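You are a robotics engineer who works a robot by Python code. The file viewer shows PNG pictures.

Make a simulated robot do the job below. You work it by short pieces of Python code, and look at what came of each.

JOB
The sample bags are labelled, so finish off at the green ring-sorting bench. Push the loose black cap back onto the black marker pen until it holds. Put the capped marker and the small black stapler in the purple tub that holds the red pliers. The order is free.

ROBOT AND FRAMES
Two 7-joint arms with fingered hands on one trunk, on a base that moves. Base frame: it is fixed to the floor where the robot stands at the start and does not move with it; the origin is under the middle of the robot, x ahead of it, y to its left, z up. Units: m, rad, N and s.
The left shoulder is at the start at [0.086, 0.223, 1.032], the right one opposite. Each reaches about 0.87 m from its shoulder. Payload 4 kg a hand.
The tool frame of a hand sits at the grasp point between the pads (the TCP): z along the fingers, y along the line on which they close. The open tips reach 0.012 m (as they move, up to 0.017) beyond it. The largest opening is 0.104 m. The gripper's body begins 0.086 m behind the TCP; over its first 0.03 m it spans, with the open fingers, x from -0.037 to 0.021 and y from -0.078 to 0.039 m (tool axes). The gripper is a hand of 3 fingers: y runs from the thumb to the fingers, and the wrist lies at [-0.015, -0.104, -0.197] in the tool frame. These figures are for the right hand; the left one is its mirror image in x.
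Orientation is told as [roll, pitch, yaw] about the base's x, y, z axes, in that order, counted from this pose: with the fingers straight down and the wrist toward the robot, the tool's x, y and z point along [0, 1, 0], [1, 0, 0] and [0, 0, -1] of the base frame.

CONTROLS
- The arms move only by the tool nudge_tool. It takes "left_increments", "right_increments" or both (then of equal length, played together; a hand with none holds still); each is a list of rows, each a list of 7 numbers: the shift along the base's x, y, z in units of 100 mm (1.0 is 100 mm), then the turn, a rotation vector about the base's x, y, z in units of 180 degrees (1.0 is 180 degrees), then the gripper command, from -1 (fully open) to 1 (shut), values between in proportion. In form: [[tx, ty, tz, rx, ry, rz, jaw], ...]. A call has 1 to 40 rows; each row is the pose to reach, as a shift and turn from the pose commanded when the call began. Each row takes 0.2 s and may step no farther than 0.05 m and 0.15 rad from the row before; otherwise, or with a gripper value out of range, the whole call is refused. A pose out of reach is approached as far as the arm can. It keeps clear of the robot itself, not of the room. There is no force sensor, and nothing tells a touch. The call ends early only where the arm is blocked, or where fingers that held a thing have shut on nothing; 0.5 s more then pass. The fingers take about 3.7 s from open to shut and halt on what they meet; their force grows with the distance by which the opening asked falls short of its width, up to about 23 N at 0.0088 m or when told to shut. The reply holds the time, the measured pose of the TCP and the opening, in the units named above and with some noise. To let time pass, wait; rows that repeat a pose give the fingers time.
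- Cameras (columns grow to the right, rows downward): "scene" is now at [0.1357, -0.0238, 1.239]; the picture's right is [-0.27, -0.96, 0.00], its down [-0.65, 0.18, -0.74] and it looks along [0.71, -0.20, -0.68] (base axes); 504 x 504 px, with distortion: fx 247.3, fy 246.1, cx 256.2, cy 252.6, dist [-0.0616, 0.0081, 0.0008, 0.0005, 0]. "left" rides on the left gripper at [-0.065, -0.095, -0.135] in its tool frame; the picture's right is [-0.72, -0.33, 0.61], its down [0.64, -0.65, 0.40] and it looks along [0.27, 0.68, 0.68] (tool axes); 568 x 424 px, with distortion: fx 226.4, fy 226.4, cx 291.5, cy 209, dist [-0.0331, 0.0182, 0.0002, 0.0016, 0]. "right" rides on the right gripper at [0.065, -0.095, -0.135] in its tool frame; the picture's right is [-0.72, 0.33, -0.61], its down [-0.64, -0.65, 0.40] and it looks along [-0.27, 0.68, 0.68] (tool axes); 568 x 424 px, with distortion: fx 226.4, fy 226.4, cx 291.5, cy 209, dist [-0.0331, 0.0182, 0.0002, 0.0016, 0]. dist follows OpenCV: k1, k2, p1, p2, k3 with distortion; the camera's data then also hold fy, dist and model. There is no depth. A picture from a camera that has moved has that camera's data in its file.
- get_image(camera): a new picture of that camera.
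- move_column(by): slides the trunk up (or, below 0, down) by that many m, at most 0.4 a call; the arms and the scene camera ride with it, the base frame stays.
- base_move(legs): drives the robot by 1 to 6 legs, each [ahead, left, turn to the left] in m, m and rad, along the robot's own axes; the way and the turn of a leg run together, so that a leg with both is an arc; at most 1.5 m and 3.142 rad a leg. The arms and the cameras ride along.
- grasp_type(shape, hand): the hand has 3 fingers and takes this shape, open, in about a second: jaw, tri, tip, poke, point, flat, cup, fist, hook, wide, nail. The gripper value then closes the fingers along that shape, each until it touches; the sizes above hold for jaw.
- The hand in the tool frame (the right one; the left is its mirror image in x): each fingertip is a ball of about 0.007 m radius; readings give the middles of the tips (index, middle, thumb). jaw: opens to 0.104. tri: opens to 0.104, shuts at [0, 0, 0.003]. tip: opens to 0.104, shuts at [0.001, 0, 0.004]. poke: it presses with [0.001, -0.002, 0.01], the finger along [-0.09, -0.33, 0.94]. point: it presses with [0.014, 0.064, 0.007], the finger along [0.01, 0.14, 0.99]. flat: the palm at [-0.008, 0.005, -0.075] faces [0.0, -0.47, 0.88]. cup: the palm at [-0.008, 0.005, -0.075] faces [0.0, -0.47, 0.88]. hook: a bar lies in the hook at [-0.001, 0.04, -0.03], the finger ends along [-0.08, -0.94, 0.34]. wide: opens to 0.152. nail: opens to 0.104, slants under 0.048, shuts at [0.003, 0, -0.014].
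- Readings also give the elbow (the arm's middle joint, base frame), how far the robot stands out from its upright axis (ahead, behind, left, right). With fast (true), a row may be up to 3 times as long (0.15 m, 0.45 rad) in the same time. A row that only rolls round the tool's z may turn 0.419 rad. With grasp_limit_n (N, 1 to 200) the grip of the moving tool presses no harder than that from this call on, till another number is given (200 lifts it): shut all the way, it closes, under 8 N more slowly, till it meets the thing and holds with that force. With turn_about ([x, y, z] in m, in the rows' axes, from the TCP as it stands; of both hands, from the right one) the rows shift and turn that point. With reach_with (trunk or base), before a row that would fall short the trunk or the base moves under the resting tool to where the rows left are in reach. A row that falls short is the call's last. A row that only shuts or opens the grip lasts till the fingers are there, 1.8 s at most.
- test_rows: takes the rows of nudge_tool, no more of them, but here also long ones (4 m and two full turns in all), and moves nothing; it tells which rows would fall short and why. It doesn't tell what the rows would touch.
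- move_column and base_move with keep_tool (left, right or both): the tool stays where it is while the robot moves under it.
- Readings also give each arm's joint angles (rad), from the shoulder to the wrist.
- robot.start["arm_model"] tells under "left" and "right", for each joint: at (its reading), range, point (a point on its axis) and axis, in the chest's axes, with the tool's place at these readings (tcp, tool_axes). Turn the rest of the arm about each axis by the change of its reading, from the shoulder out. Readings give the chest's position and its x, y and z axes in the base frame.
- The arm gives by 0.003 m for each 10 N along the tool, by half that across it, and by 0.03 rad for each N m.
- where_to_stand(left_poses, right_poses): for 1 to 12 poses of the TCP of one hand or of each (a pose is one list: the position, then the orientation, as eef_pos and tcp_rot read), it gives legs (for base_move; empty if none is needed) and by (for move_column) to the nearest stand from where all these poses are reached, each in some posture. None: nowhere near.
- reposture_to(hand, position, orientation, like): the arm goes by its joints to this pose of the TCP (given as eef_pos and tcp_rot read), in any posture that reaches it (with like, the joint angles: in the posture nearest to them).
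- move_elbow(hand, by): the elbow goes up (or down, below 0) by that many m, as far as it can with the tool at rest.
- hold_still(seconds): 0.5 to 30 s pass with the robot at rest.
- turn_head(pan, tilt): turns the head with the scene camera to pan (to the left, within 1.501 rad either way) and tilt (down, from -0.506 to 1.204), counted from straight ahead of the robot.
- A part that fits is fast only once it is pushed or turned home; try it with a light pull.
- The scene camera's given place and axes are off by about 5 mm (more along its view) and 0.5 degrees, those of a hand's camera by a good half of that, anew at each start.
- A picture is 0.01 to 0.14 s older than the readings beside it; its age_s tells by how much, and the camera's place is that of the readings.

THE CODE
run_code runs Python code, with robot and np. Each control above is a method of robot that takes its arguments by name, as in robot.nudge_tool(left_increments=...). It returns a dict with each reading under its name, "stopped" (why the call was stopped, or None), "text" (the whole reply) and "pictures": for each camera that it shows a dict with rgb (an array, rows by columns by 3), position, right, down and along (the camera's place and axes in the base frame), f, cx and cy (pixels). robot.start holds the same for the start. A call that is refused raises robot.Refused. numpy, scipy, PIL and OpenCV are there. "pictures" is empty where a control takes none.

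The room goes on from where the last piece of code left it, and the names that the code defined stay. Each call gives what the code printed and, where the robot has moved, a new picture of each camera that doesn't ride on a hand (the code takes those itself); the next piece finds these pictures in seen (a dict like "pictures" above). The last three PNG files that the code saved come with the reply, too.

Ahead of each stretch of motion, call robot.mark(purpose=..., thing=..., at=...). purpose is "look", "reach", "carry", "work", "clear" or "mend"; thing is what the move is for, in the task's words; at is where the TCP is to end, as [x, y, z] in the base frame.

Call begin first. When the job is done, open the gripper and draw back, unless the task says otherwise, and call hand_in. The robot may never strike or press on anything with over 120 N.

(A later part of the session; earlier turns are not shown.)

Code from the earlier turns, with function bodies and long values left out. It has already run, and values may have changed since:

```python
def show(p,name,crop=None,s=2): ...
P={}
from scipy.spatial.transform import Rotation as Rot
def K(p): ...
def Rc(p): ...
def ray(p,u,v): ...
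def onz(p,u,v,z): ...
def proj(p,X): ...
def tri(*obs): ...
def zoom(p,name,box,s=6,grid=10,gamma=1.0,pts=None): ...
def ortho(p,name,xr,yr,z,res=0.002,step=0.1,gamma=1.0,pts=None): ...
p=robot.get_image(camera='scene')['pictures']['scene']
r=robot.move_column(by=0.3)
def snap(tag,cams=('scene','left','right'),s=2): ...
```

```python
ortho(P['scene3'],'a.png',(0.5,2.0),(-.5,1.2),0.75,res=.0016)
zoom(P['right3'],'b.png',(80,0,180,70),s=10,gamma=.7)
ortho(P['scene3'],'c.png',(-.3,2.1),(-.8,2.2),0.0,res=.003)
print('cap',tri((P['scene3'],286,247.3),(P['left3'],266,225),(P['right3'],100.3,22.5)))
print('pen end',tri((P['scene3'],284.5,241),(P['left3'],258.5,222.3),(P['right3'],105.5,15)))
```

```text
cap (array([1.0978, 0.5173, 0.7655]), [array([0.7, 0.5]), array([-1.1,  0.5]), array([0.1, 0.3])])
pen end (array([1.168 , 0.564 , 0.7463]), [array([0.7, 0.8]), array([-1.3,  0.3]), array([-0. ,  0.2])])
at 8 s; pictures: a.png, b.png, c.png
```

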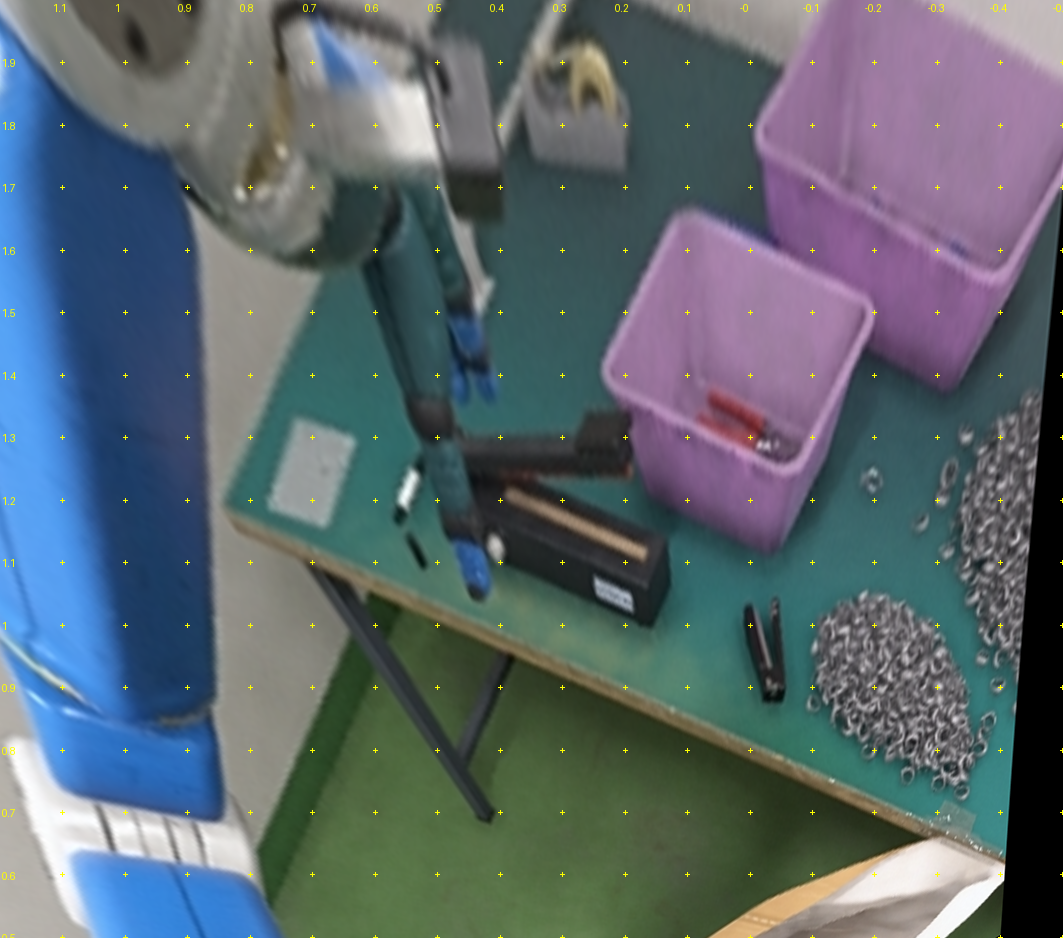

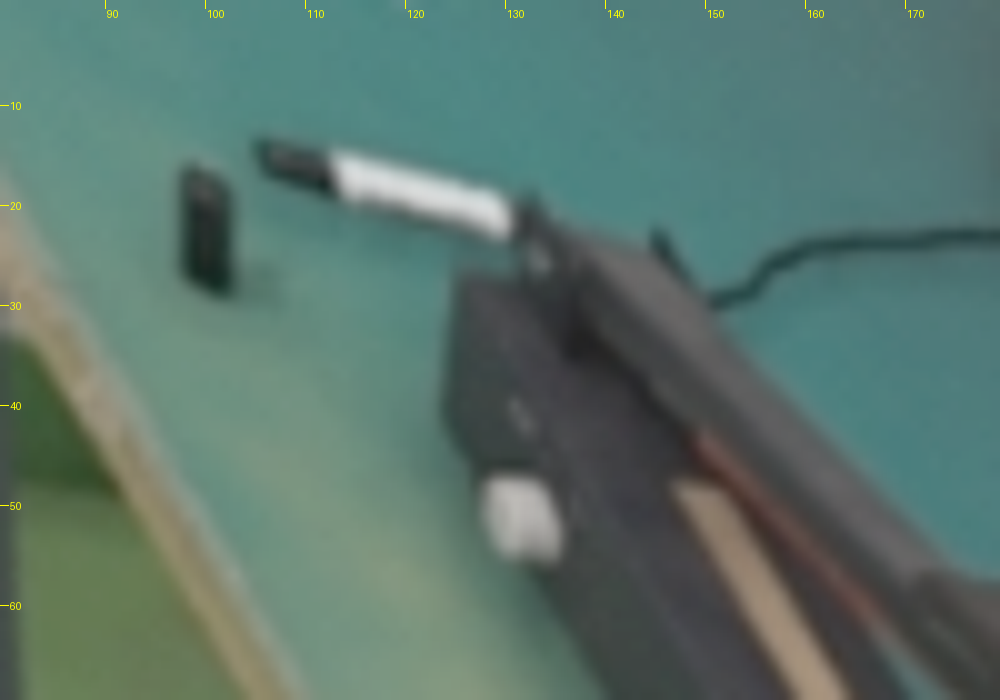

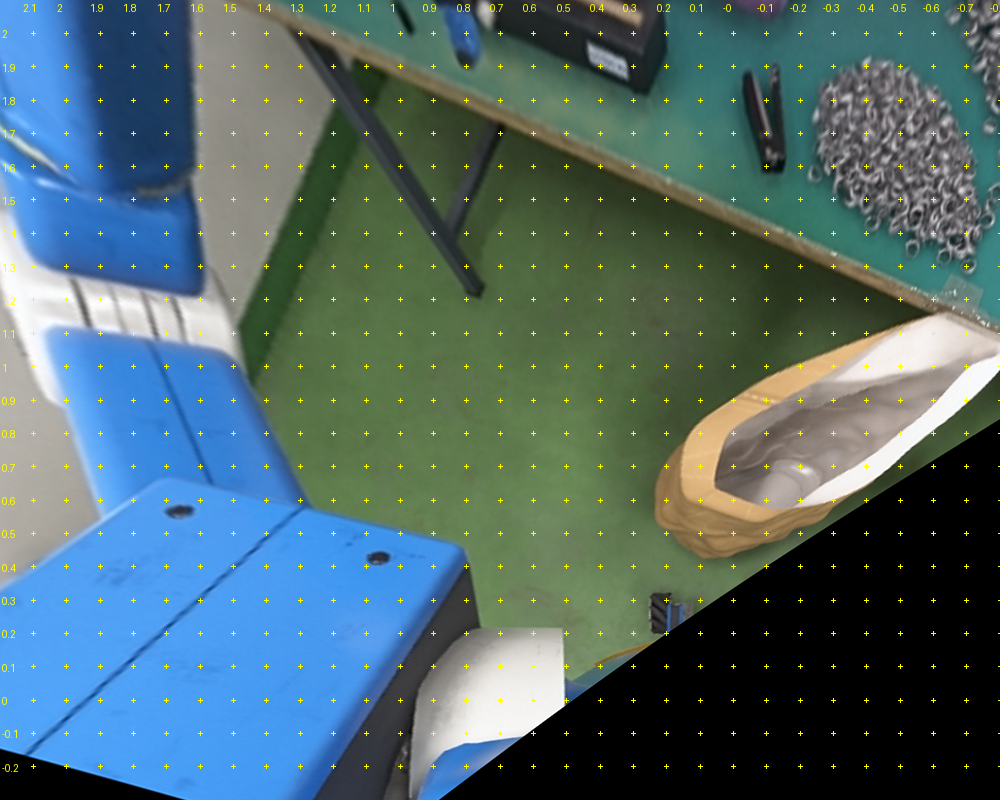

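```python
from scipy.optimize import least_squares
AM=robot.start['arm_model']
R0=np.array([[0,1,0],[1,0,0],[0,0,-1.]]).T
def rpy2R(r): return Rot.from_euler('xyz',r).as_matrix()@R0
def R2rpy(R): return Rot.from_matrix(R@R0.T).as_euler('xyz')
def rv(v): return Rot.from_rotvec(v).as_matrix()
def fk(h,q,pts=False):
    m=AM[h];R=np.eye(3);t=np.zeros(3);J=[]
    for i in range(7):
        a=np.array(m['axis'][i]);a/=np.linalg.norm(a);p=np.array(m['point'][i]);J.append(R@p+t)
        Ri=rv(a*(q[i]-m['at'][i]));t=R@(p-Ri@p)+t;R=R@Ri
    pos=R@np.array(m['tcp'])+t;Rt=R@np.array(m['tool_axes']).T
    return (pos,Rt,J) if pts else (pos,Rt)
def ik(h,pos,R,q0=None,w=0.003):
    m=AM[h];lo,hi=np.array(m['range']).T
    q0=np.clip(np.array(m['at'] if q0 is None else q0),lo+1e-3,hi-1e-3)
    def f(q):
        p,Rt=fk(h,q);return np.r_[p-pos,0.3*Rot.from_matrix(Rt@R.T).as_rotvec(),w*(q-q0)]
    s=least_squares(f,q0,bounds=(lo,hi));return s.x,np.linalg.norm(s.fun[:6])
e1=onz(P['scene3'],248,226.5,.75);e2=onz(P['scene0'],470,255,.75)
e3=onz(P['left3'],300,229,.75);e4=onz(P['left3'],560,141,.75)
print(e1,e2,e3,e4,np.arctan2((e1-e2)[0],(e1-e2)[1]),np.arctan2((e3-e4)[0],(e3-e4)[1]))
TH=-0.43
B=rv([0,0,TH])  # bench axes: u into the bench, v left along the edge
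def tb(X): return np.array(X)@B
def fb(X): return B@np.array(X)
print(tb([e1,e2,e3,e4]))
for n,o in dict(FL=((355.5,240.5),(296,146),(203,66)),FR=((407,278),(370,110),(238,129)),BR=((441,258.5),(361,69.5),(280,127)),BL=((386,228),(297,109),(249,73))).items():
    X,e=tri((P['scene3'],*o[0]),(P['left3'],*o[1]),(P['right3'],*o[2]));print('tub',n,tb(X),e)
print('bin',onz(P['scene2'],45,280,.3),onz(P['scene2'],45,280,.5))
print('sack',[tb(onz(P['scene3'],273,432,z)) for z in (0,.15,.3)],[tb(onz(P['left3'],447,300,z)) for z in (0,.15,.3)],[tb(onz(P['left3'],470,252,z)) for z in (0,.15,.3)])
print('cap',tb([1.098,.517,.765]))
zoom(P['scene3'],'a.png',(270,225,320,265),s=20,gamma=.7)
zoom(P['left3'],'b.png',(245,205,290,240),s=20,gamma=.7)
```

```text
[1.1797 0.8318 0.75  ] [ 0.4628 -0.7881  0.75  ] [0.9692 0.3837 0.75  ] [ 0.6835 -0.2627  0.75  ] 0.4166331901523987 0.416177628572849
[[ 0.7256  1.2478  0.75  ]
 [ 0.7492 -0.5235  0.75  ]
 [ 0.721   0.7528  0.75  ]
 [ 0.7308  0.0462  0.75  ]]
tub FL [1.0032 0.6776 0.8768] [array([1.3, 1. ]), array([-0.6,  1.4]), array([ 0.4, -1.3])]
tub FR [0.9818 0.3863 0.8759] [array([2.7, 0.9]), array([-1.6,  1.4]), array([-0.9, -0.7])]
tub BR [1.2204 0.3777 0.8769] [array([1.3, 1.9]), array([-1.5, -0.3]), array([-0.5, -0.9])]
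tub BL [1.2427 0.6776 0.8721] [array([1.3, 0.9]), array([-1.3,  0.5]), array([-0.4, -0.4])]
bin [0.2531 1.6111 0.3   ] [0.2264 1.2815 0.5   ]
sack [array([0.394 , 0.4267, 0.    ]), array([0.365 , 0.3949, 0.15  ]), array([0.336 , 0.3631, 0.3   ])] [array([0.5214, 0.4134, 0.    ]), array([0.5027, 0.4008, 0.15  ]), array([0.484 , 0.3881, 0.3   ])] [array([0.7312, 0.2512, 0.    ]), array([0.6899, 0.256 , 0.15  ]), array([0.6485, 0.2609, 0.3   ])]
cap [0.7825 0.9277 0.765 ]
at 8 s; pictures: a.png, b.png
```

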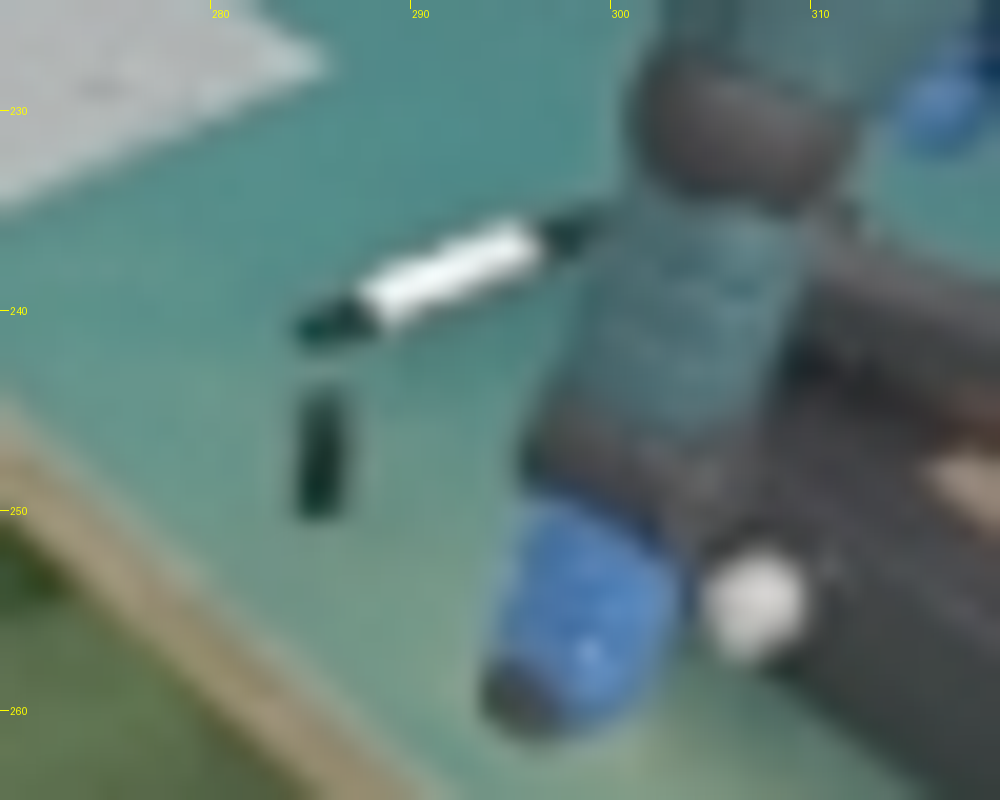

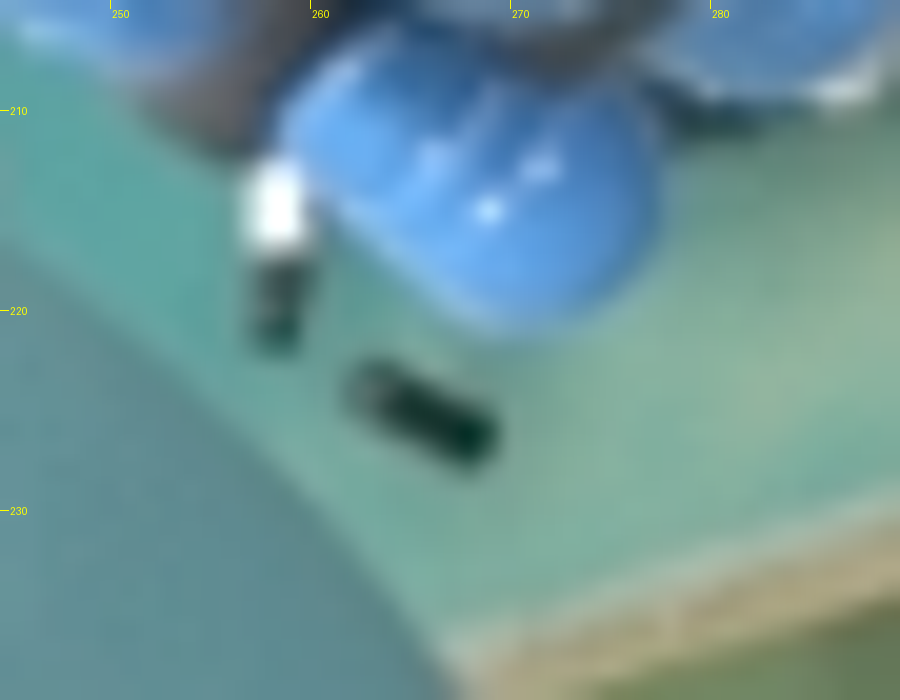

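```python
TH=-0.417;B=rv([0,0,TH])
print('cap',tb([1.098,.517,.765]),'edge',tb([e1,e2,e3,e4])[:,0])
goal=fb([0.29,0.91,0]);print(goal)
# leg 1 straight, leg 2 an arc (constant body twist)
p1=np.array([0.04,0.50]);d=goal[:2]-p1;a=TH
V=np.array([[np.sin(a),-(1-np.cos(a))],[1-np.cos(a),np.sin(a)]])/a
l2=np.linalg.solve(V,d);print(l2)
robot.mark(purpose='reach',thing='black marker pen and cap',at=list(fb([0.29+0.534,0.91+0.188,1.254])))
r=robot.base_move(legs=[[p1[0],p1[1],0],[l2[0],l2[1],a]])
print(r['text'])
robot.mark(purpose='look',thing='black marker pen and cap',at=r['left_eef_pos'])
r=robot.turn_head(pan=0.0,tilt=0.95)
snap(4)
```

```text
cap [0.7945 0.9174 0.765 ] edge [0.7417 0.7424 0.7307 0.7313]
[0.6337 0.7146 0.    ]
[0.5404 0.3352]
time: 14.8
left_eef_pos: [1.2156, 0.6674, 1.2546]
left_tcp_rot: [0.001, 0.002, -0.421]
left_gripper_width: 0.1041
left_shape: jaw
left_fingertips: [[-0.0059, 0.0586, 0.003], [0.0101, 0.0591, 0.0042], [0.0008, -0.0584, 0.002]]
left_joint angles: [0.902, 0.808, -0.243, 2.133, 0.887, -2.014, 0.843]
left_elbow: [1.1197, 0.9536, 1.2275]
right_eef_pos: [0.9676, 0.3136, 1.3079]
right_tcp_rot: [0.0, 0.001, -0.424]
right_gripper_width: 0.1038
right_shape: jaw
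right_fingertips: [[0.0067, 0.0586, 0.0026], [-0.0106, 0.0596, 0.0044], [-0.0002, -0.0587, 0.002]]
right_joint angles: [0.906, 1.161, -0.099, 2.306, 1.319, -1.981, 1.002]
right_elbow: [0.7006, 0.1644, 1.2985]
trunk travel left (down, up): [-0.738, 0.202]
robot x, y, heading: [0.6512, 0.71, -0.421]
stands out: [0.61, 0.347, 0.488, 0.563]
chest position: [0.6548, 0.7112, 1.3226]
chest axes: [[0.912, -0.4102, -0.0024], [0.4102, 0.912, 0.0002], [0.0021, -0.0011, 1.0]]
head pan, tilt: [0.6, 0.649]
at 16 s; pictures: scene, scene.png, left.png, right.png
```

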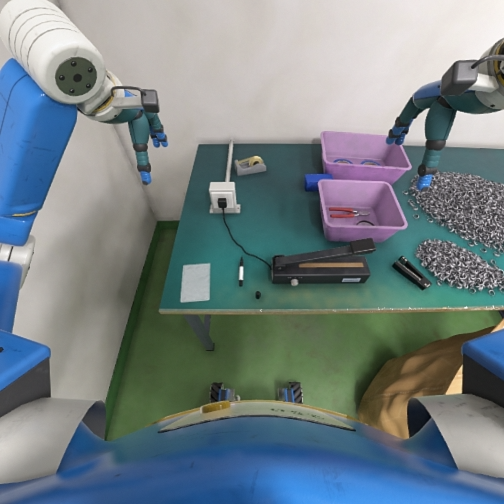

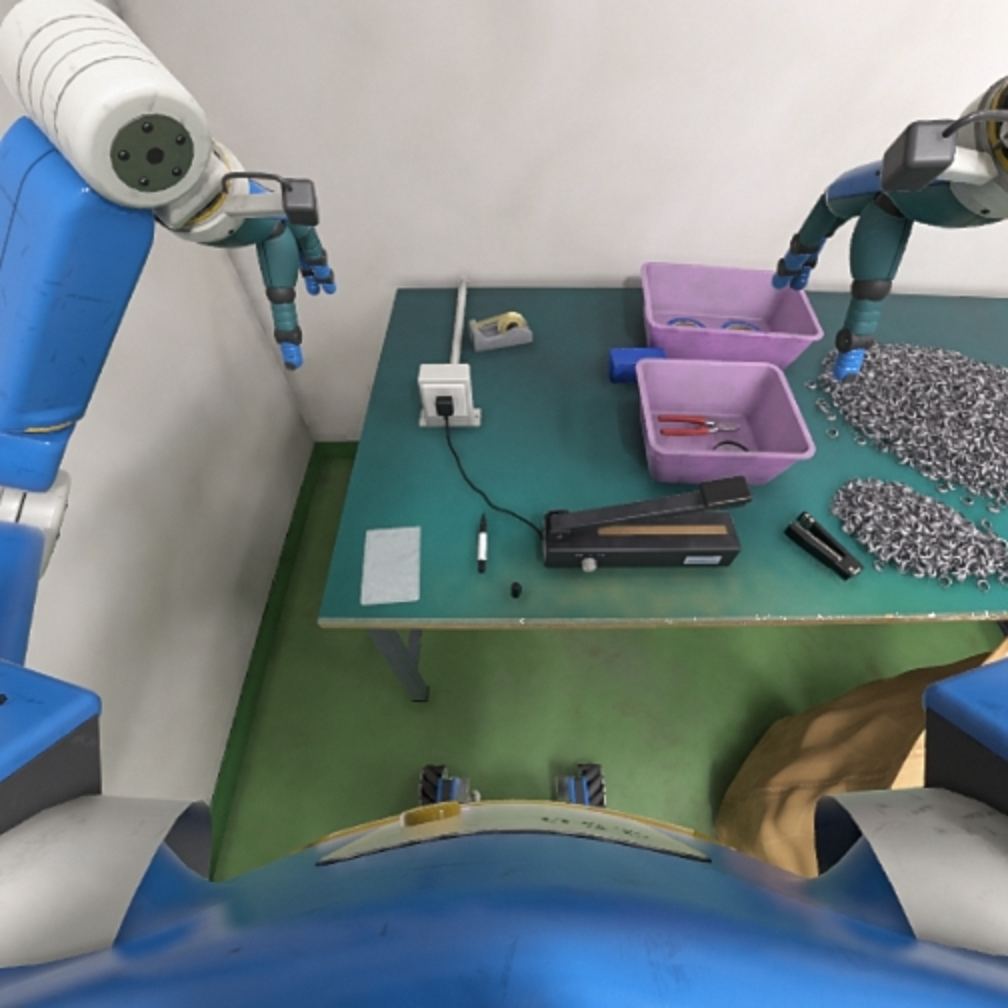

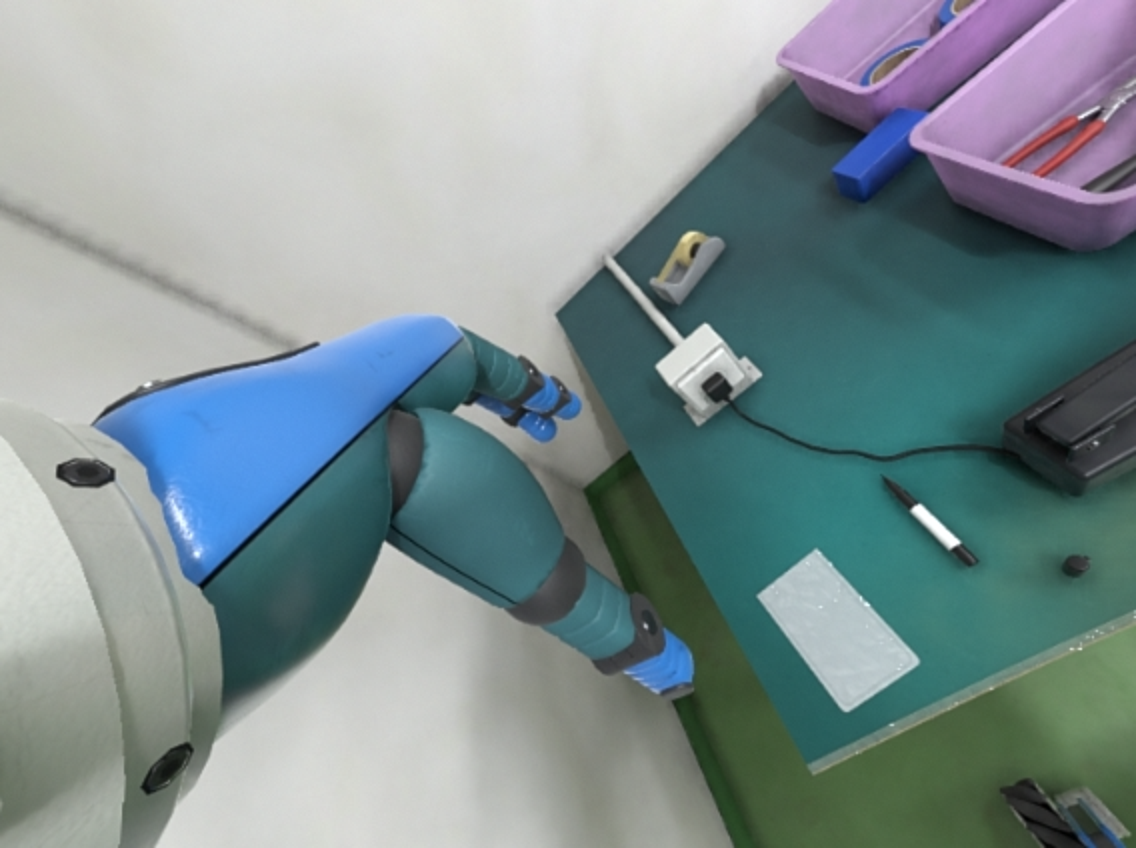

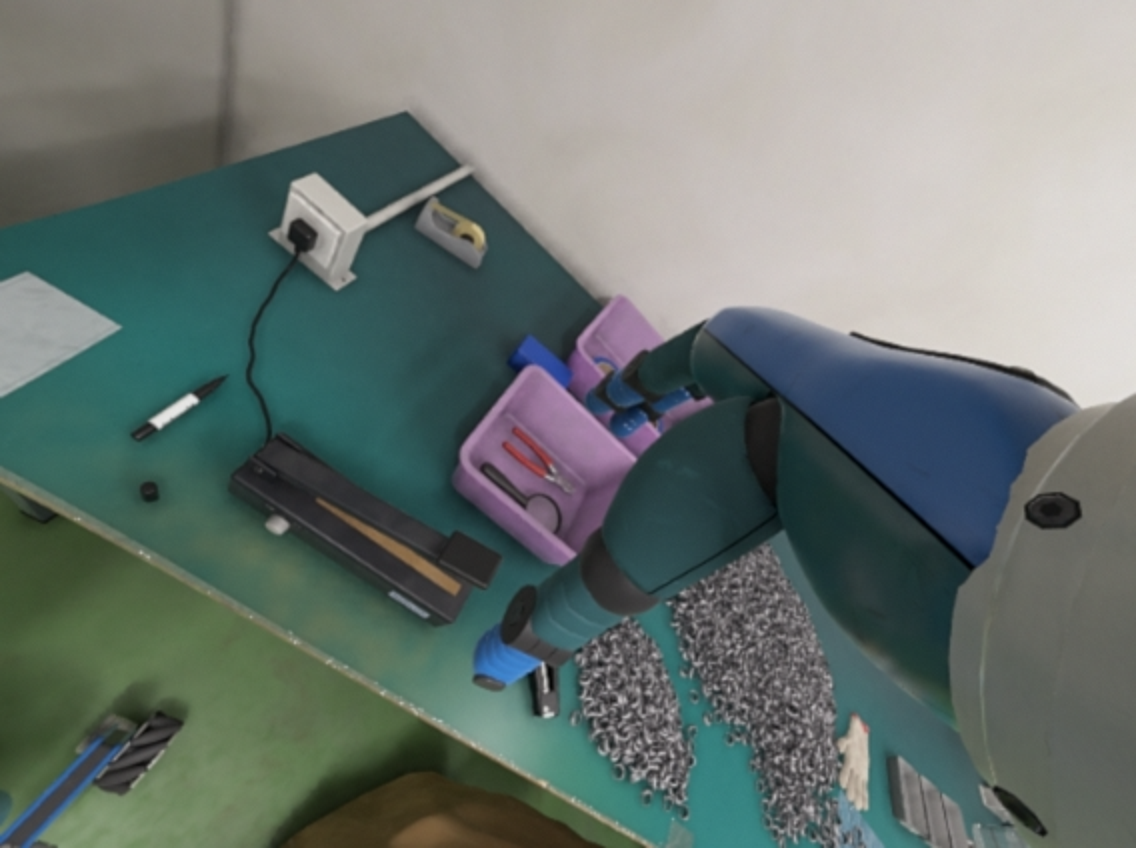

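```python
def avg(c,n=6):
    ps=[robot.get_image(camera=c)['pictures'][c] for _ in range(n)]
    p=dict(ps[-1]);p['rgb']=np.mean([q['rgb'].astype(float) for q in ps],0).round().astype(np.uint8)
    for k in ('position','right','down','along'): p[k]=np.mean([q[k] for q in ps],0)
    return p
def snap(tag,cams=('scene','left','right'),s=2,n=5,save=True):
    for c in cams:
        p=avg(c,n);P[c+str(tag)]=p
        if save: show(p,c+'.png',s=s)
snap(4,save=False)
zoom(P['left4'],'a.png',(430,225,555,300),s=9,gamma=.55)
zoom(P['right4'],'b.png',(55,180,125,260),s=12,gamma=.55)
zoom(P['scene4'],'c.png',(225,250,285,305),s=16,gamma=.55)
```

```text
at 16 s; pictures: a.png, b.png, c.png
```

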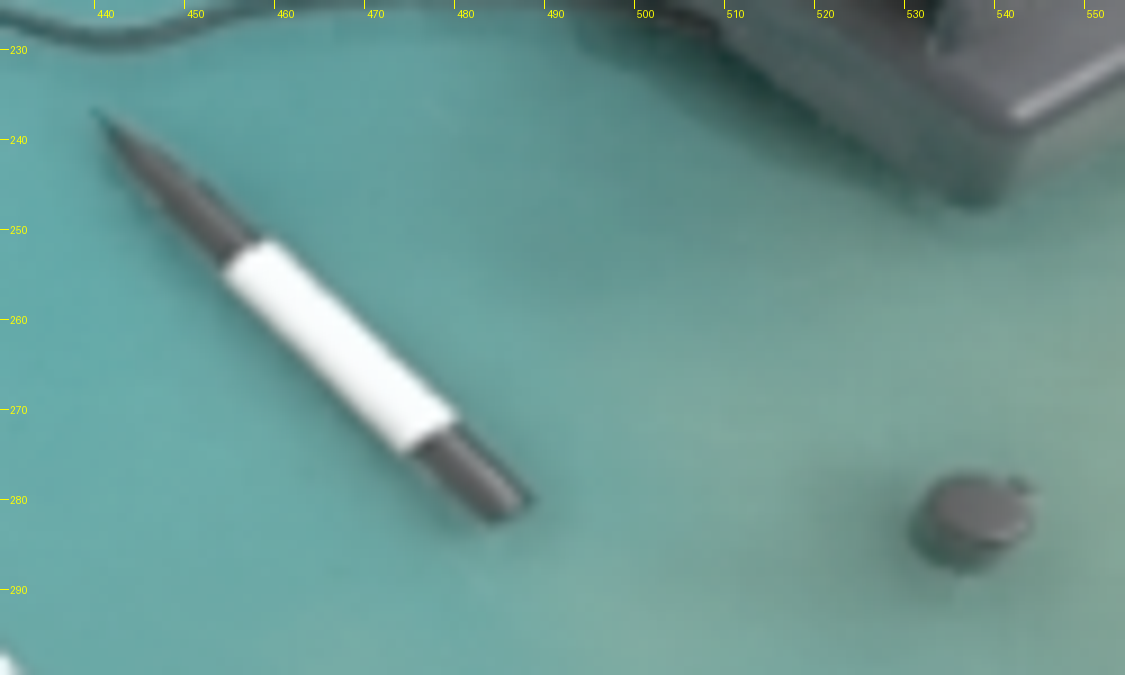

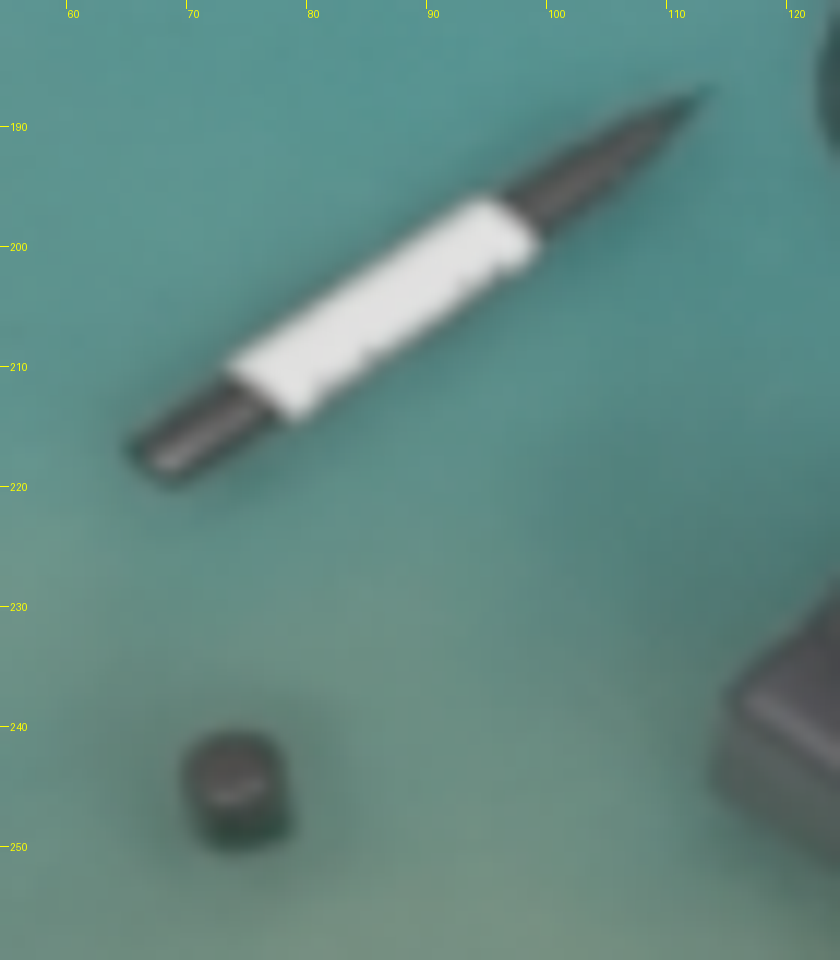

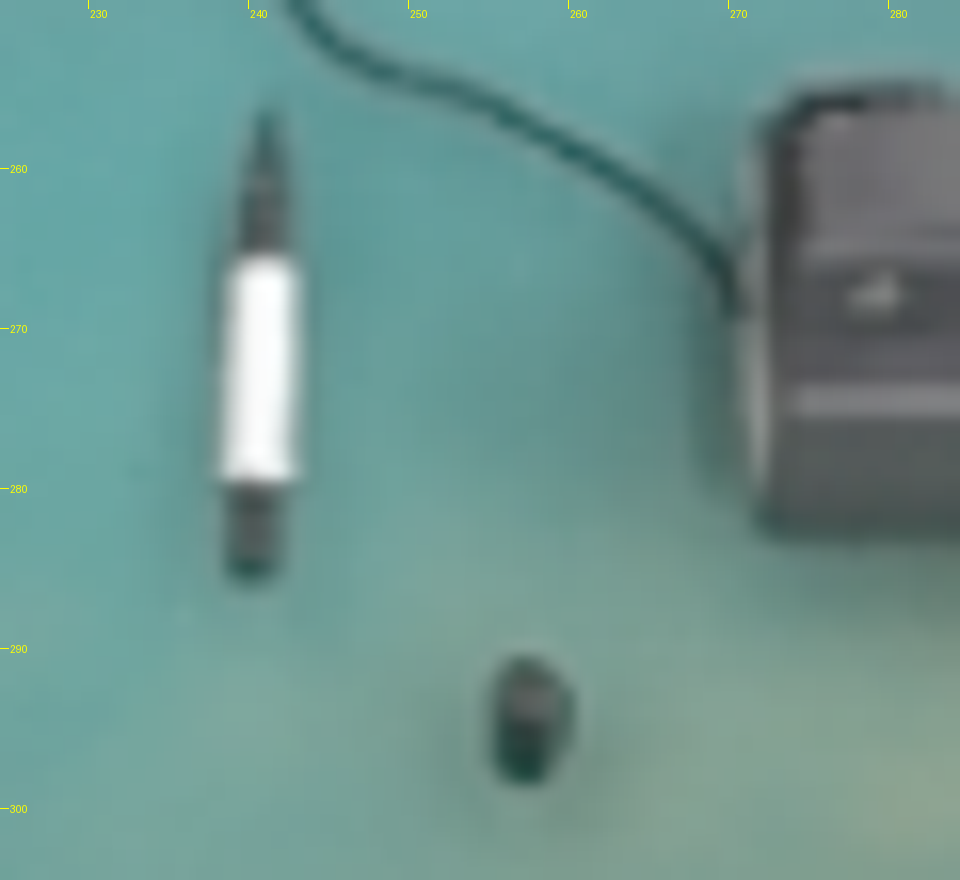

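```python
TH=-0.422;B=rv([0,0,TH])
S,L,R_=P['scene4'],P['left4'],P['right4']
def T(n,*obs):
    X,e=tri(*obs);print(n,tb(X),e);return tb(X)
T('tip',(S,241.1,256.2),(L,440,236.8),(R_,113.8,186.8))
T('w1',(S,241,265.5),(L,457,252.8),(R_,97.3,197.7))
T('w2',(S,240.5,279.6),(L,477.3,272.8),(R_,76.2,212.3))
T('end',(S,240.2,285.3),(L,486.5,281.2),(R_,66.7,218.5))
T('captop',(S,257.4,292.6),(L,538.3,281),(R_,73.7,244))
T('capbot',(S,257.2,296.5),(L,536,284.3),(R_,74.8,247))
T('capbot3',(P['scene3'],285.5,249.6),(P['left3'],268,226.6),(P['right3'],100.4,27.8))
T('captop3',(P['scene3'],285.7,244.5),(P['left3'],263,223.8),(P['right3'],99.8,17.3))
T('bagcorner',(S,210,263.3),(L,408.7,274.2),(R_,60,163))
T('sealer FL top',(S,271.5,275),(L,541.5,238),(R_,115.5,237.5))
T('knob',(S,294.5,282),(R_,138,262))
def orthob(p,name,ur,vr,z,res=0.0005,step=0.02,gamma=1.0,pts=None):
    q=dict(p)
    for k in ('position','right','down','along'): q[k]=tb(p[k])
    ortho(q,name,ur,vr,z,res,step,gamma,pts)
orthob(L,'a.png',(.72,1.0),(.82,1.08),.757,res=.0003,gamma=.6)
orthob(R_,'b.png',(.7,1.35),(.25,1.1),.757,res=.0008,step=.05,gamma=.6)
orthob(S,'c.png',(.7,1.35),(.25,1.1),.757,res=.0008,step=.05,gamma=.6)
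print(tb(r['chest position']))
```

```text
tip [0.9559 0.9722 0.7581] [array([0.7, 0. ]), array([-0.5,  0.4]), array([-0.4, -0.3])]
w1 [0.9037 0.9708 0.77  ] [array([0.5, 0.8]), array([-0.4, -0.9]), array([-0.9, -1. ])]
w2 [0.8503 0.9715 0.7637] [array([0.4, 0.6]), array([-0.2, -0.6]), array([-0.6, -0.8])]
end [0.8286 0.9716 0.7634] [array([0.5, 0.4]), array([-0.2, -0.2]), array([-0.4, -0.8])]
captop [0.788  0.9128 0.7881] [array([0.4, 0.7]), array([-0.1, -0.7]), array([-0.5, -1.1])]
capbot [0.7884 0.9136 0.7586] [array([0.4, 0.5]), array([-0.6, -1.1]), array([-1. , -0.5])]
capbot3 [0.7945 0.9311 0.7413] [array([0.5, 0.6]), array([-0.8,  0.5]), array([ 0.3, -0.2])]
captop3 [0.7905 0.9262 0.78  ] [array([0.8, 0.6]), array([-1.2,  0.7]), array([0.2, 0.2])]
bagcorner [0.9251 1.0878 0.7568] [array([ 0.2, -0. ]), array([-0.3, -0.1]), array([-0.5,  0.1])]
sealer FL top [0.8357 0.8626 0.8211] [array([1.8, 0.6]), array([-1.5,  0.3]), array([-1.3, -1.5])]
knob [0.8259 0.7888 0.7925] [array([0.5, 0.4]), array([-0.2, -0.9])]
[0.306  0.9168 1.3226]
at 16 s; pictures: a.png, b.png, c.png
```

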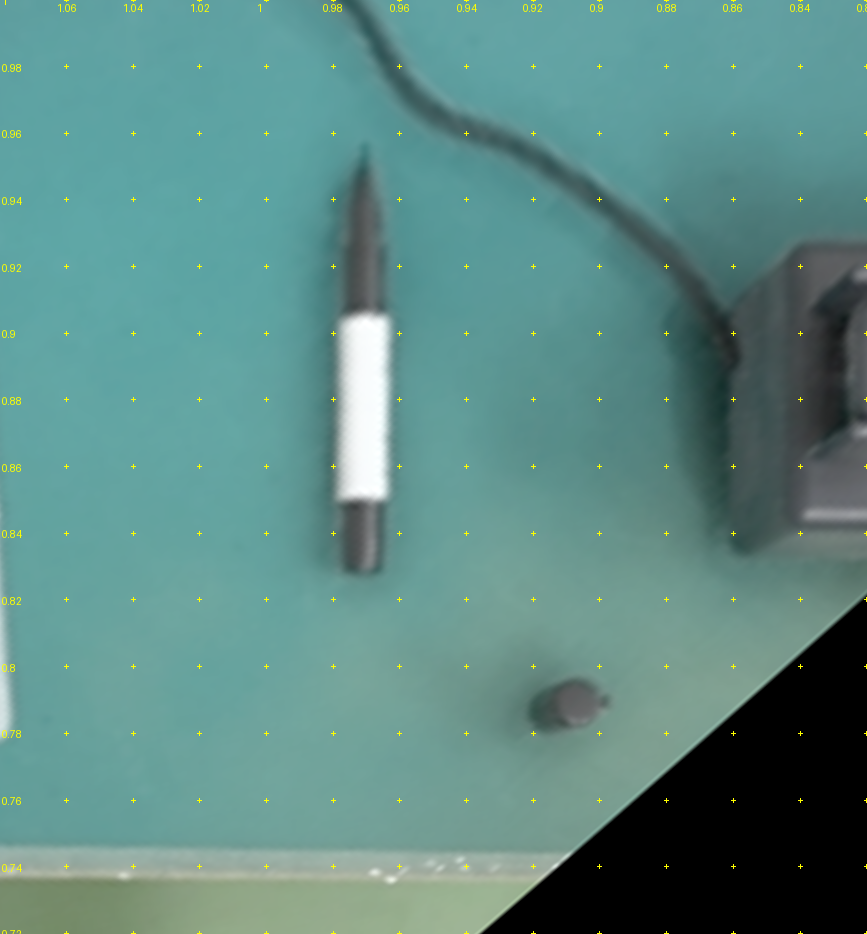

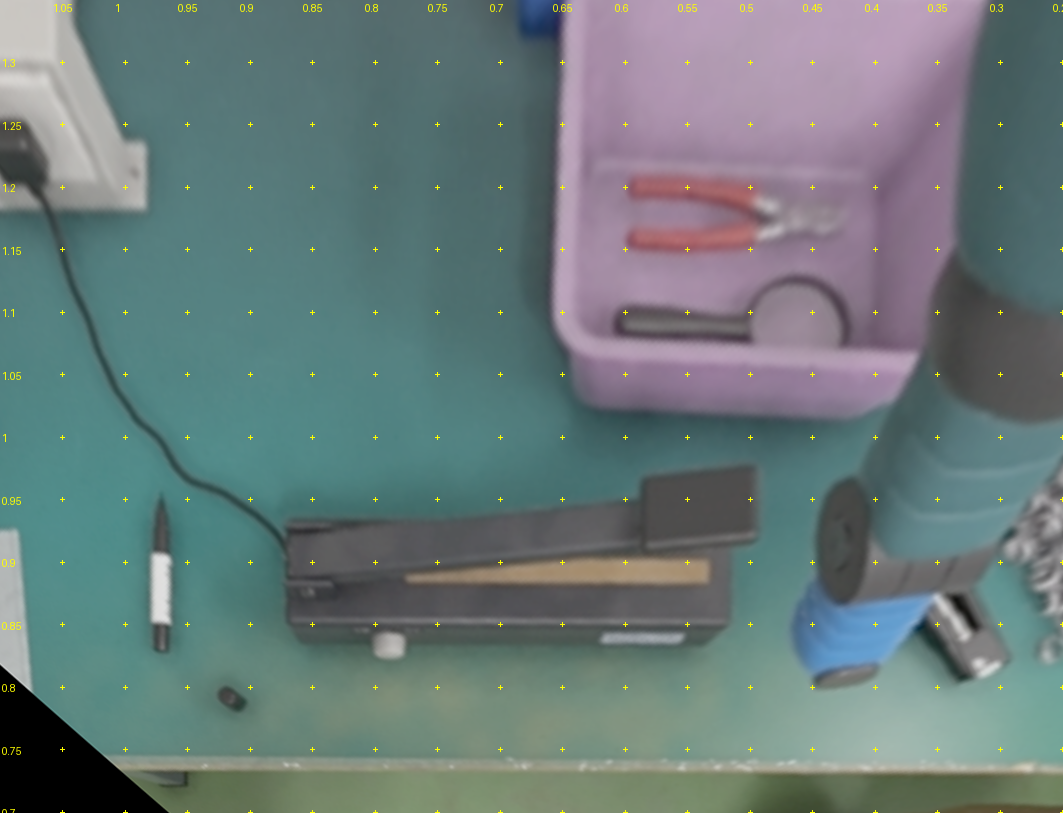

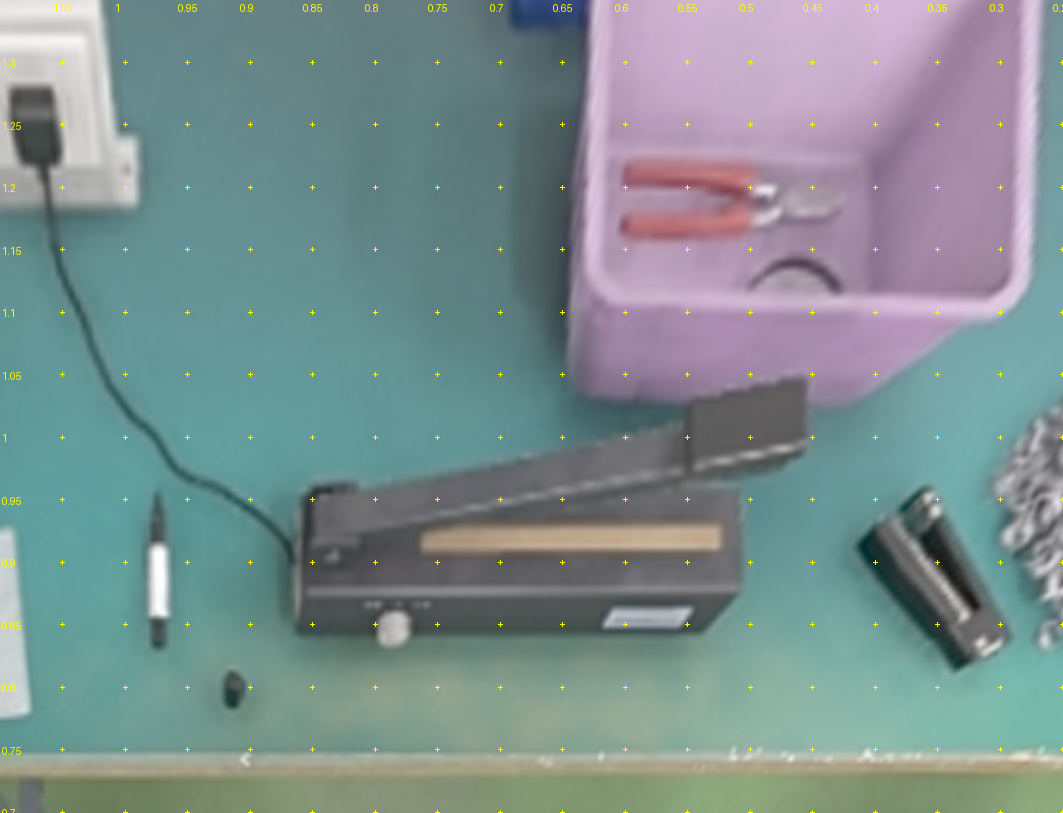

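```python
def Rb(yaw=0,pitch=0,roll=0): return rpy2R(np.radians([roll,pitch,yaw]))  # in bench axes
CH=np.array([0.306,0.917,1.14])
for cz in (1.08,1.14,1.2):
    CH[2]=cz
    q,e=ik('left',np.array([.875,.971,.762])-CH,Rb(-90));print(cz,'L',q,round(e,4),fk('left',q,1)[2][3]+CH)
    for yw in (0,20,35):
        q,e=ik('right',np.array([.788,.913,.78])-CH,Rb(yw));print(cz,'R',yw,q,round(e,4),fk('right',q,1)[2][3]+CH)
CH[2]=1.14
qL0,_=ik('left',np.array([.875,.971,.762])-CH,Rb(-90));qR0,_=ik('right',np.array([.788,.913,.78])-CH,Rb(15))
head=np.array([.14,0,.20])
def unit(v): v=np.array(v,float);return v/np.linalg.norm(v)
def segd(a,b,c,d):
    s=np.linspace(0,1,20)[:,None];A=a+(b-a)*s;C=c+(d-c)*s
    return np.min(np.linalg.norm(A[:,None]-C[None],axis=2))
def align(a,b):
    v=np.cross(a,b);return rv(unit(v)*np.arctan2(np.linalg.norm(v),a@b)) if np.linalg.norm(v)>1e-9 else np.eye(3)
pj=np.array([.43,0.0,-.04])
for az,el in [(-30,45),(-45,35),(-60,30),(-45,55),(-70,50),(-45,15)]:
    d=unit([np.cos(np.radians(az))*np.cos(np.radians(el)),np.sin(np.radians(az))*np.cos(np.radians(el)),np.sin(np.radians(el))])
    h=unit(head-pj);print('d',az,el,'angle to head',np.degrees(np.arccos(d@h)).round())
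    hp=unit(h-d*(d@h))
    def az_(c): c=c-pj;return np.degrees(np.arctan2(np.cross(hp,c)@d,hp@c)).round()
    for ro in (-75,-50,-25,0):
        RL=rv(d*np.radians(ro))@align(np.array([1.,0,0]),d)@Rb(-90);pl=pj-.08*d
        q,e=ik('left',pl,RL,qL0);J=fk('left',q,1)[2]
        cam=pl+RL@[-.065,-.095,-.135]
        print('  L',ro,q.round(2),round(e,3),'occl',round(min(segd(head,pj,J[5],pl),segd(head,pj,cam,cam)),3),'camaz',az_(cam),'rot',np.degrees(Rot.from_matrix(RL@Rb(-90).T).magnitude()).round(),'wrist',J[5].round(2))
    for ro in (0,30,60,90,120):
        RR=rv(d*np.radians(ro))@align(np.array([0,0,-1.]),-d)@Rb(15);pr=pj+.035*d
        q,e=ik('right',pr,RR,qR0);J=fk('right',q,1)[2];cam=pr+RR@[.065,-.095,-.135]
        print('  R',ro,q.round(2),round(e,3),'occl',round(min(segd(head,pj,J[5],pr+RR@[0,-.03,-.07]),segd(head,pj,cam,cam)),3),'camaz',az_(cam),'rot',np.degrees(Rot.from_matrix(RR@Rb(15).T).magnitude()).round(),'wrist',J[5].round(2))
```

```text
1.08 L [ 0.718   0.408  -0.4328  1.4293  1.2174 -1.5145 -0.9256] 0.0001 [0.6183 1.2276 0.8802]
1.08 R 0 [ 0.8052  0.5172 -1.0119  2.0827  0.3606 -1.7453  1.3213] 0.0001 [0.6291 0.5903 0.9013]
1.08 R 20 [ 0.7432  0.5957 -0.9378  2.1114  0.4671 -1.5118  0.9692] 0.0001 [0.6129 0.5624 0.8988]
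1.08 R 35 [ 0.7115  0.6374 -0.8792  2.0942  0.6111 -1.3585  0.6737] 0.0001 [0.6041 0.5479 0.8992]
1.14 L [ 0.6665  0.3774 -0.4714  1.3284  1.1878 -1.4178 -1.0321] 0.0001 [0.6057 1.2211 0.9245]
1.14 R 0 [ 0.7043  0.498  -1.0704  1.9951  0.2389 -1.6217  1.3123] 0.0001 [0.6048 0.5892 0.934 ]
1.14 R 20 [ 0.6464  0.5734 -0.9969  2.0233  0.3496 -1.3862  0.9511] 0.0001 [0.5891 0.5628 0.9332]
1.14 R 35 [ 0.623   0.6145 -0.942   2.0067  0.5052 -1.233   0.6459] 0.0001 [0.5823 0.5492 0.9357]
1.2 L [ 0.6342  0.3278 -0.492   1.1835  1.1636 -1.3232 -1.1582] 0.0002 [0.5974 1.2077 0.9723]
1.2 R 0 [ 0.617   0.4674 -1.1147  1.8755  0.1329 -1.4877  1.3115] 0.0001 [0.5819 0.593  0.9711]
1.2 R 20 [ 0.5632  0.5385 -1.0413  1.9032  0.2474 -1.2516  0.9378] 0.0001 [0.5672 0.5682 0.9712]
1.2 R 35 [ 0.5482  0.578  -0.9914  1.8872  0.4153 -1.1001  0.6192] 0.0001 [0.5628 0.5556 0.9749]
d -30 45 angle to head 91.0
  L -75 [ 0.45  0.15  0.01  1.84  2.17 -1.83 -1.59] 0.0 occl 0.08 camaz -120.0 rot 89.0 wrist [ 0.5   0.22 -0.09]
  L -50 [ 0.43  0.33 -0.02  2.14  1.91 -1.64 -1.44] 0.0 occl 0.08 camaz -95.0 rot 71.0 wrist [ 0.43  0.23 -0.02]
  L -25 [ 0.5   0.5  -0.1   2.42  1.57 -1.52 -1.15] 0.0 occl 0.08 camaz -70.0 rot 58.0 wrist [0.36 0.21 0.03]
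  L 0 [ 0.67  0.2  -0.2   2.51  1.02 -2.01 -0.94] 0.022 occl 0.077 camaz -45.0 rot 52.0 wrist [0.31 0.14 0.07]
  R 0 [ 1.13  0.54 -0.31  1.81  1.56 -1.94  1.22] 0.0 occl 0.106 camaz -12.0 rot 45.0 wrist [ 0.49 -0.13  0.17]
  R 30 [ 1.    0.48 -0.19  1.79  1.64 -1.8   0.72] 0.0 occl 0.108 camaz 18.0 rot 54.0 wrist [ 0.51 -0.17  0.13]
  R 60 [ 0.94  0.34 -0.08  1.67  1.76 -1.81  0.22] 0.0 occl 0.109 camaz 48.0 rot 74.0 wrist [ 0.55 -0.18  0.09]
  R 90 [ 0.96  0.19  0.02  1.48  1.9  -1.94 -0.24] 0.0 occl 0.109 camaz 78.0 rot 98.0 wrist [ 0.59 -0.17  0.06]
  R 120 [ 1.06  0.24 -0.15  1.25  2.22 -2.01 -0.75] 0.0 occl 0.109 camaz 108.0 rot 125.0 wrist [ 0.63 -0.13  0.05]
d -45 35 angle to head 95.0
  L -75 [ 0.59  0.19 -0.03  1.67  2.32 -1.96 -1.41] 0.0 occl 0.08 camaz -128.0 rot 90.0 wrist [ 0.55  0.2  -0.07]
  L -50 [ 0.61  0.36 -0.05  1.93  2.09 -1.83 -1.35] 0.0 occl 0.08 camaz -103.0 rot 73.0 wrist [0.49 0.22 0.01]
  L -25 [ 0.67  0.52 -0.11  2.2   1.83 -1.72 -1.19] 0.0 occl 0.08 camaz -78.0 rot 60.0 wrist [0.42 0.21 0.07]
  L 0 [ 0.82  0.62 -0.25  2.42  1.52 -1.74 -0.92] 0.0 occl 0.079 camaz -53.0 rot 55.0 wrist [0.34 0.16 0.1 ]
  R 0 [ 0.92  0.57 -0.19  1.93  1.58 -1.76  1.24] 0.0 occl 0.108 camaz -8.0 rot 55.0 wrist [ 0.48 -0.19  0.13]
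  R 30 [ 0.8   0.45 -0.07  1.9   1.65 -1.63  0.7 ] 0.0 occl 0.109 camaz 22.0 rot 62.0 wrist [ 0.5  -0.21  0.08]
  R 60 [ 0.76  0.28  0.04  1.77  1.78 -1.67  0.16] 0.0 occl 0.109 camaz 52.0 rot 80.0 wrist [ 0.53 -0.22  0.04]
  R 90 [ 0.81  0.13  0.12  1.57  1.93 -1.83 -0.33] 0.0 occl 0.109 camaz 82.0 rot 102.0 wrist [ 0.58 -0.2   0.01]
  R 120 [ 0.92  0.09  0.1   1.35  2.13 -2.01 -0.79] 0.0 occl 0.109 camaz 112.0 rot 127.0 wrist [ 0.62 -0.17  0.01]
d -60 30 angle to head 91.0
  L -75 [ 0.79  0.4  -0.33  1.47  2.58 -2.01 -1.53] 0.0 occl 0.08 camaz -134.0 rot 96.0 wrist [ 0.59  0.17 -0.06]
  L -50 [ 0.77  0.37 -0.13  1.73  2.22 -2.01 -1.39] 0.0 occl 0.08 camaz -109.0 rot 80.0 wrist [0.54 0.19 0.02]
  L -25 [ 0.8   0.5  -0.16  2.01  1.97 -1.91 -1.32] 0.0 occl 0.08 camaz -84.0 rot 69.0 wrist [0.47 0.19 0.09]
  L 0 [ 0.88  0.62 -0.25  2.27  1.7  -1.84 -1.16] 0.0 occl 0.08 camaz -59.0 rot 64.0 wrist [0.38 0.16 0.12]
  R 0 [ 0.72  0.56 -0.08  2.12  1.48 -1.58  1.23] 0.0 occl 0.107 camaz -1.0 rot 60.0 wrist [ 0.44 -0.22  0.09]
  R 30 [ 0.61  0.41  0.02  2.06  1.58 -1.45  0.62] 0.0 occl 0.109 camaz 29.0 rot 66.0 wrist [ 0.46 -0.24  0.04]
  R 60 [ 0.6   0.22  0.11  1.91  1.76 -1.53  0.02] 0.0 occl 0.109 camaz 59.0 rot 83.0 wrist [ 0.5  -0.24  0.  ]
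  R 90 [ 0.69  0.08  0.19  1.71  1.92 -1.74 -0.49] 0.0 occl 0.109 camaz 89.0 rot 104.0 wrist [ 0.55 -0.23 -0.01]
  R 120 [ 0.83  0.    0.24  1.5   2.05 -1.99 -0.92] 0.0 occl 0.109 camaz 119.0 rot 129.0 wrist [ 0.59 -0.2  -0.01]
d -45 55 angle to head 78.0
  L -75 [ 0.56  0.18 -0.01  1.73  2.16 -1.97 -1.78] 0.0 occl 0.08 camaz -120.0 rot 97.0 wrist [ 0.53  0.21 -0.07]
  L -50 [ 0.48  0.33 -0.02  2.07  1.91 -1.73 -1.69] 0.0 occl 0.08 camaz -95.0 rot 81.0 wrist [ 0.45  0.23 -0.02]
  L -25 [ 0.45  0.5  -0.1   2.39  1.56 -1.51 -1.46] 0.0 occl 0.08 camaz -70.0 rot 70.0 wrist [0.37 0.22 0.02]
  L 0 [ 0.5   0.03 -0.13  2.51  0.85 -2.01 -1.43] 0.032 occl 0.079 camaz -45.0 rot 66.0 wrist [0.32 0.16 0.04]
  R 0 [ 1.09  0.6  -0.29  2.02  1.43 -1.87  1.25] 0.0 occl 0.098 camaz -8.0 rot 35.0 wrist [ 0.43 -0.14  0.17]
  R 30 [ 0.96  0.55 -0.18  1.99  1.53 -1.69  0.7 ] 0.0 occl 0.102 camaz 22.0 rot 46.0 wrist [ 0.46 -0.18  0.14]
  R 60 [ 0.9   0.4  -0.08  1.85  1.69 -1.71  0.15] 0.0 occl 0.107 camaz 52.0 rot 69.0 wrist [ 0.5  -0.19  0.11]
  R 90 [ 0.94  0.24  0.    1.65  1.84 -1.88 -0.34] 0.0 occl 0.109 camaz 82.0 rot 95.0 wrist [ 0.55 -0.18  0.09]
  R 120 [ 1.04  0.24 -0.08  1.43  2.07 -2.01 -0.81] 0.0 occl 0.109 camaz 112.0 rot 123.0 wrist [ 0.6  -0.14  0.09]
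d -70 50 angle to head 71.0
  L -75 [ 0.82  0.48 -0.38  1.51  2.43 -2.01 -1.99] 0.0 occl 0.08 camaz -124.0 rot 103.0 wrist [ 0.59  0.17 -0.03]
  L -50 [ 0.68  0.36 -0.08  1.86  2.01 -1.97 -1.78] 0.0 occl 0.08 camaz -99.0 rot 90.0 wrist [0.51 0.21 0.02]
  L -25 [ 0.61  0.51 -0.1   2.2   1.74 -1.73 -1.67] 0.0 occl 0.08 camaz -74.0 rot 81.0 wrist [0.42 0.22 0.05]
  L 0 [ 0.6   0.66 -0.22  2.51  1.34 -1.56 -1.42] 0.0 occl 0.08 camaz -49.0 rot 77.0 wrist [0.33 0.19 0.05]
  R 0 [ 0.89  0.63 -0.18  2.26  1.29 -1.68  1.27] 0.0 occl 0.093 camaz 1.0 rot 40.0 wrist [ 0.38 -0.18  0.13]
  R 30 [ 0.75  0.57 -0.08  2.2   1.44 -1.47  0.65] 0.0 occl 0.099 camaz 31.0 rot 50.0 wrist [ 0.41 -0.21  0.1 ]
  R 60 [ 0.72  0.39  0.01  2.04  1.64 -1.53  0.02] 0.0 occl 0.105 camaz 61.0 rot 71.0 wrist [ 0.46 -0.22  0.08]
  R 90 [ 0.8   0.24  0.08  1.84  1.81 -1.75 -0.49] 0.0 occl 0.108 camaz 91.0 rot 97.0 wrist [ 0.51 -0.21  0.07]
  R 120 [ 0.92  0.14  0.11  1.64  1.94 -2.   -0.91] 0.0 occl 0.109 camaz 121.0 rot 124.0 wrist [ 0.56 -0.18  0.08]
d -45 15 angle to head 111.0
  L -75 [ 0.58  0.18 -0.04  1.66  2.43 -1.86 -1.05] 0.0 occl 0.075 camaz -140.0 rot 87.0 wrist [ 0.55  0.2  -0.08]
  L -50 [ 0.69  0.36 -0.09  1.81  2.25 -1.84 -1.03] 0.0 occl 0.075 camaz -115.0 rot 68.0 wrist [0.52 0.21 0.01]
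  L -25 [ 0.83  0.51 -0.17  1.98  2.06 -1.83 -0.94] 0.0 occl 0.075 camaz -90.0 rot 53.0 wrist [0.47 0.19 0.09]
  L 0 [ 1.    0.6  -0.3   2.15  1.85 -1.88 -0.78] 0.0 occl 0.071 camaz -65.0 rot 47.0 wrist [0.41 0.14 0.14]
  R 0 [ 0.76  0.48 -0.1   1.85  1.71 -1.68  1.24] 0.0 occl 0.109 camaz -10.0 rot 75.0 wrist [ 0.51 -0.22  0.06]
  R 30 [ 0.65  0.32  0.01  1.83  1.75 -1.58  0.72] 0.0 occl 0.109 camaz 20.0 rot 80.0 wrist [ 0.52 -0.24  0.01]
  R 60 [ 0.62  0.14  0.12  1.71  1.87 -1.62  0.18] 0.0 occl 0.109 camaz 50.0 rot 93.0 wrist [ 0.54 -0.23 -0.04]
  R 90 [ 0.68 -0.01  0.21  1.52  2.01 -1.78 -0.31] 0.0 occl 0.109 camaz 80.0 rot 112.0 wrist [ 0.58 -0.2  -0.07]
  R 120 [ 0.82 -0.1   0.29  1.3   2.15 -2.01 -0.75] 0.0 occl 0.109 camaz 110.0 rot 133.0 wrist [ 0.62 -0.17 -0.08]
at 16 s; pictures: none, as the robot has not moved
```

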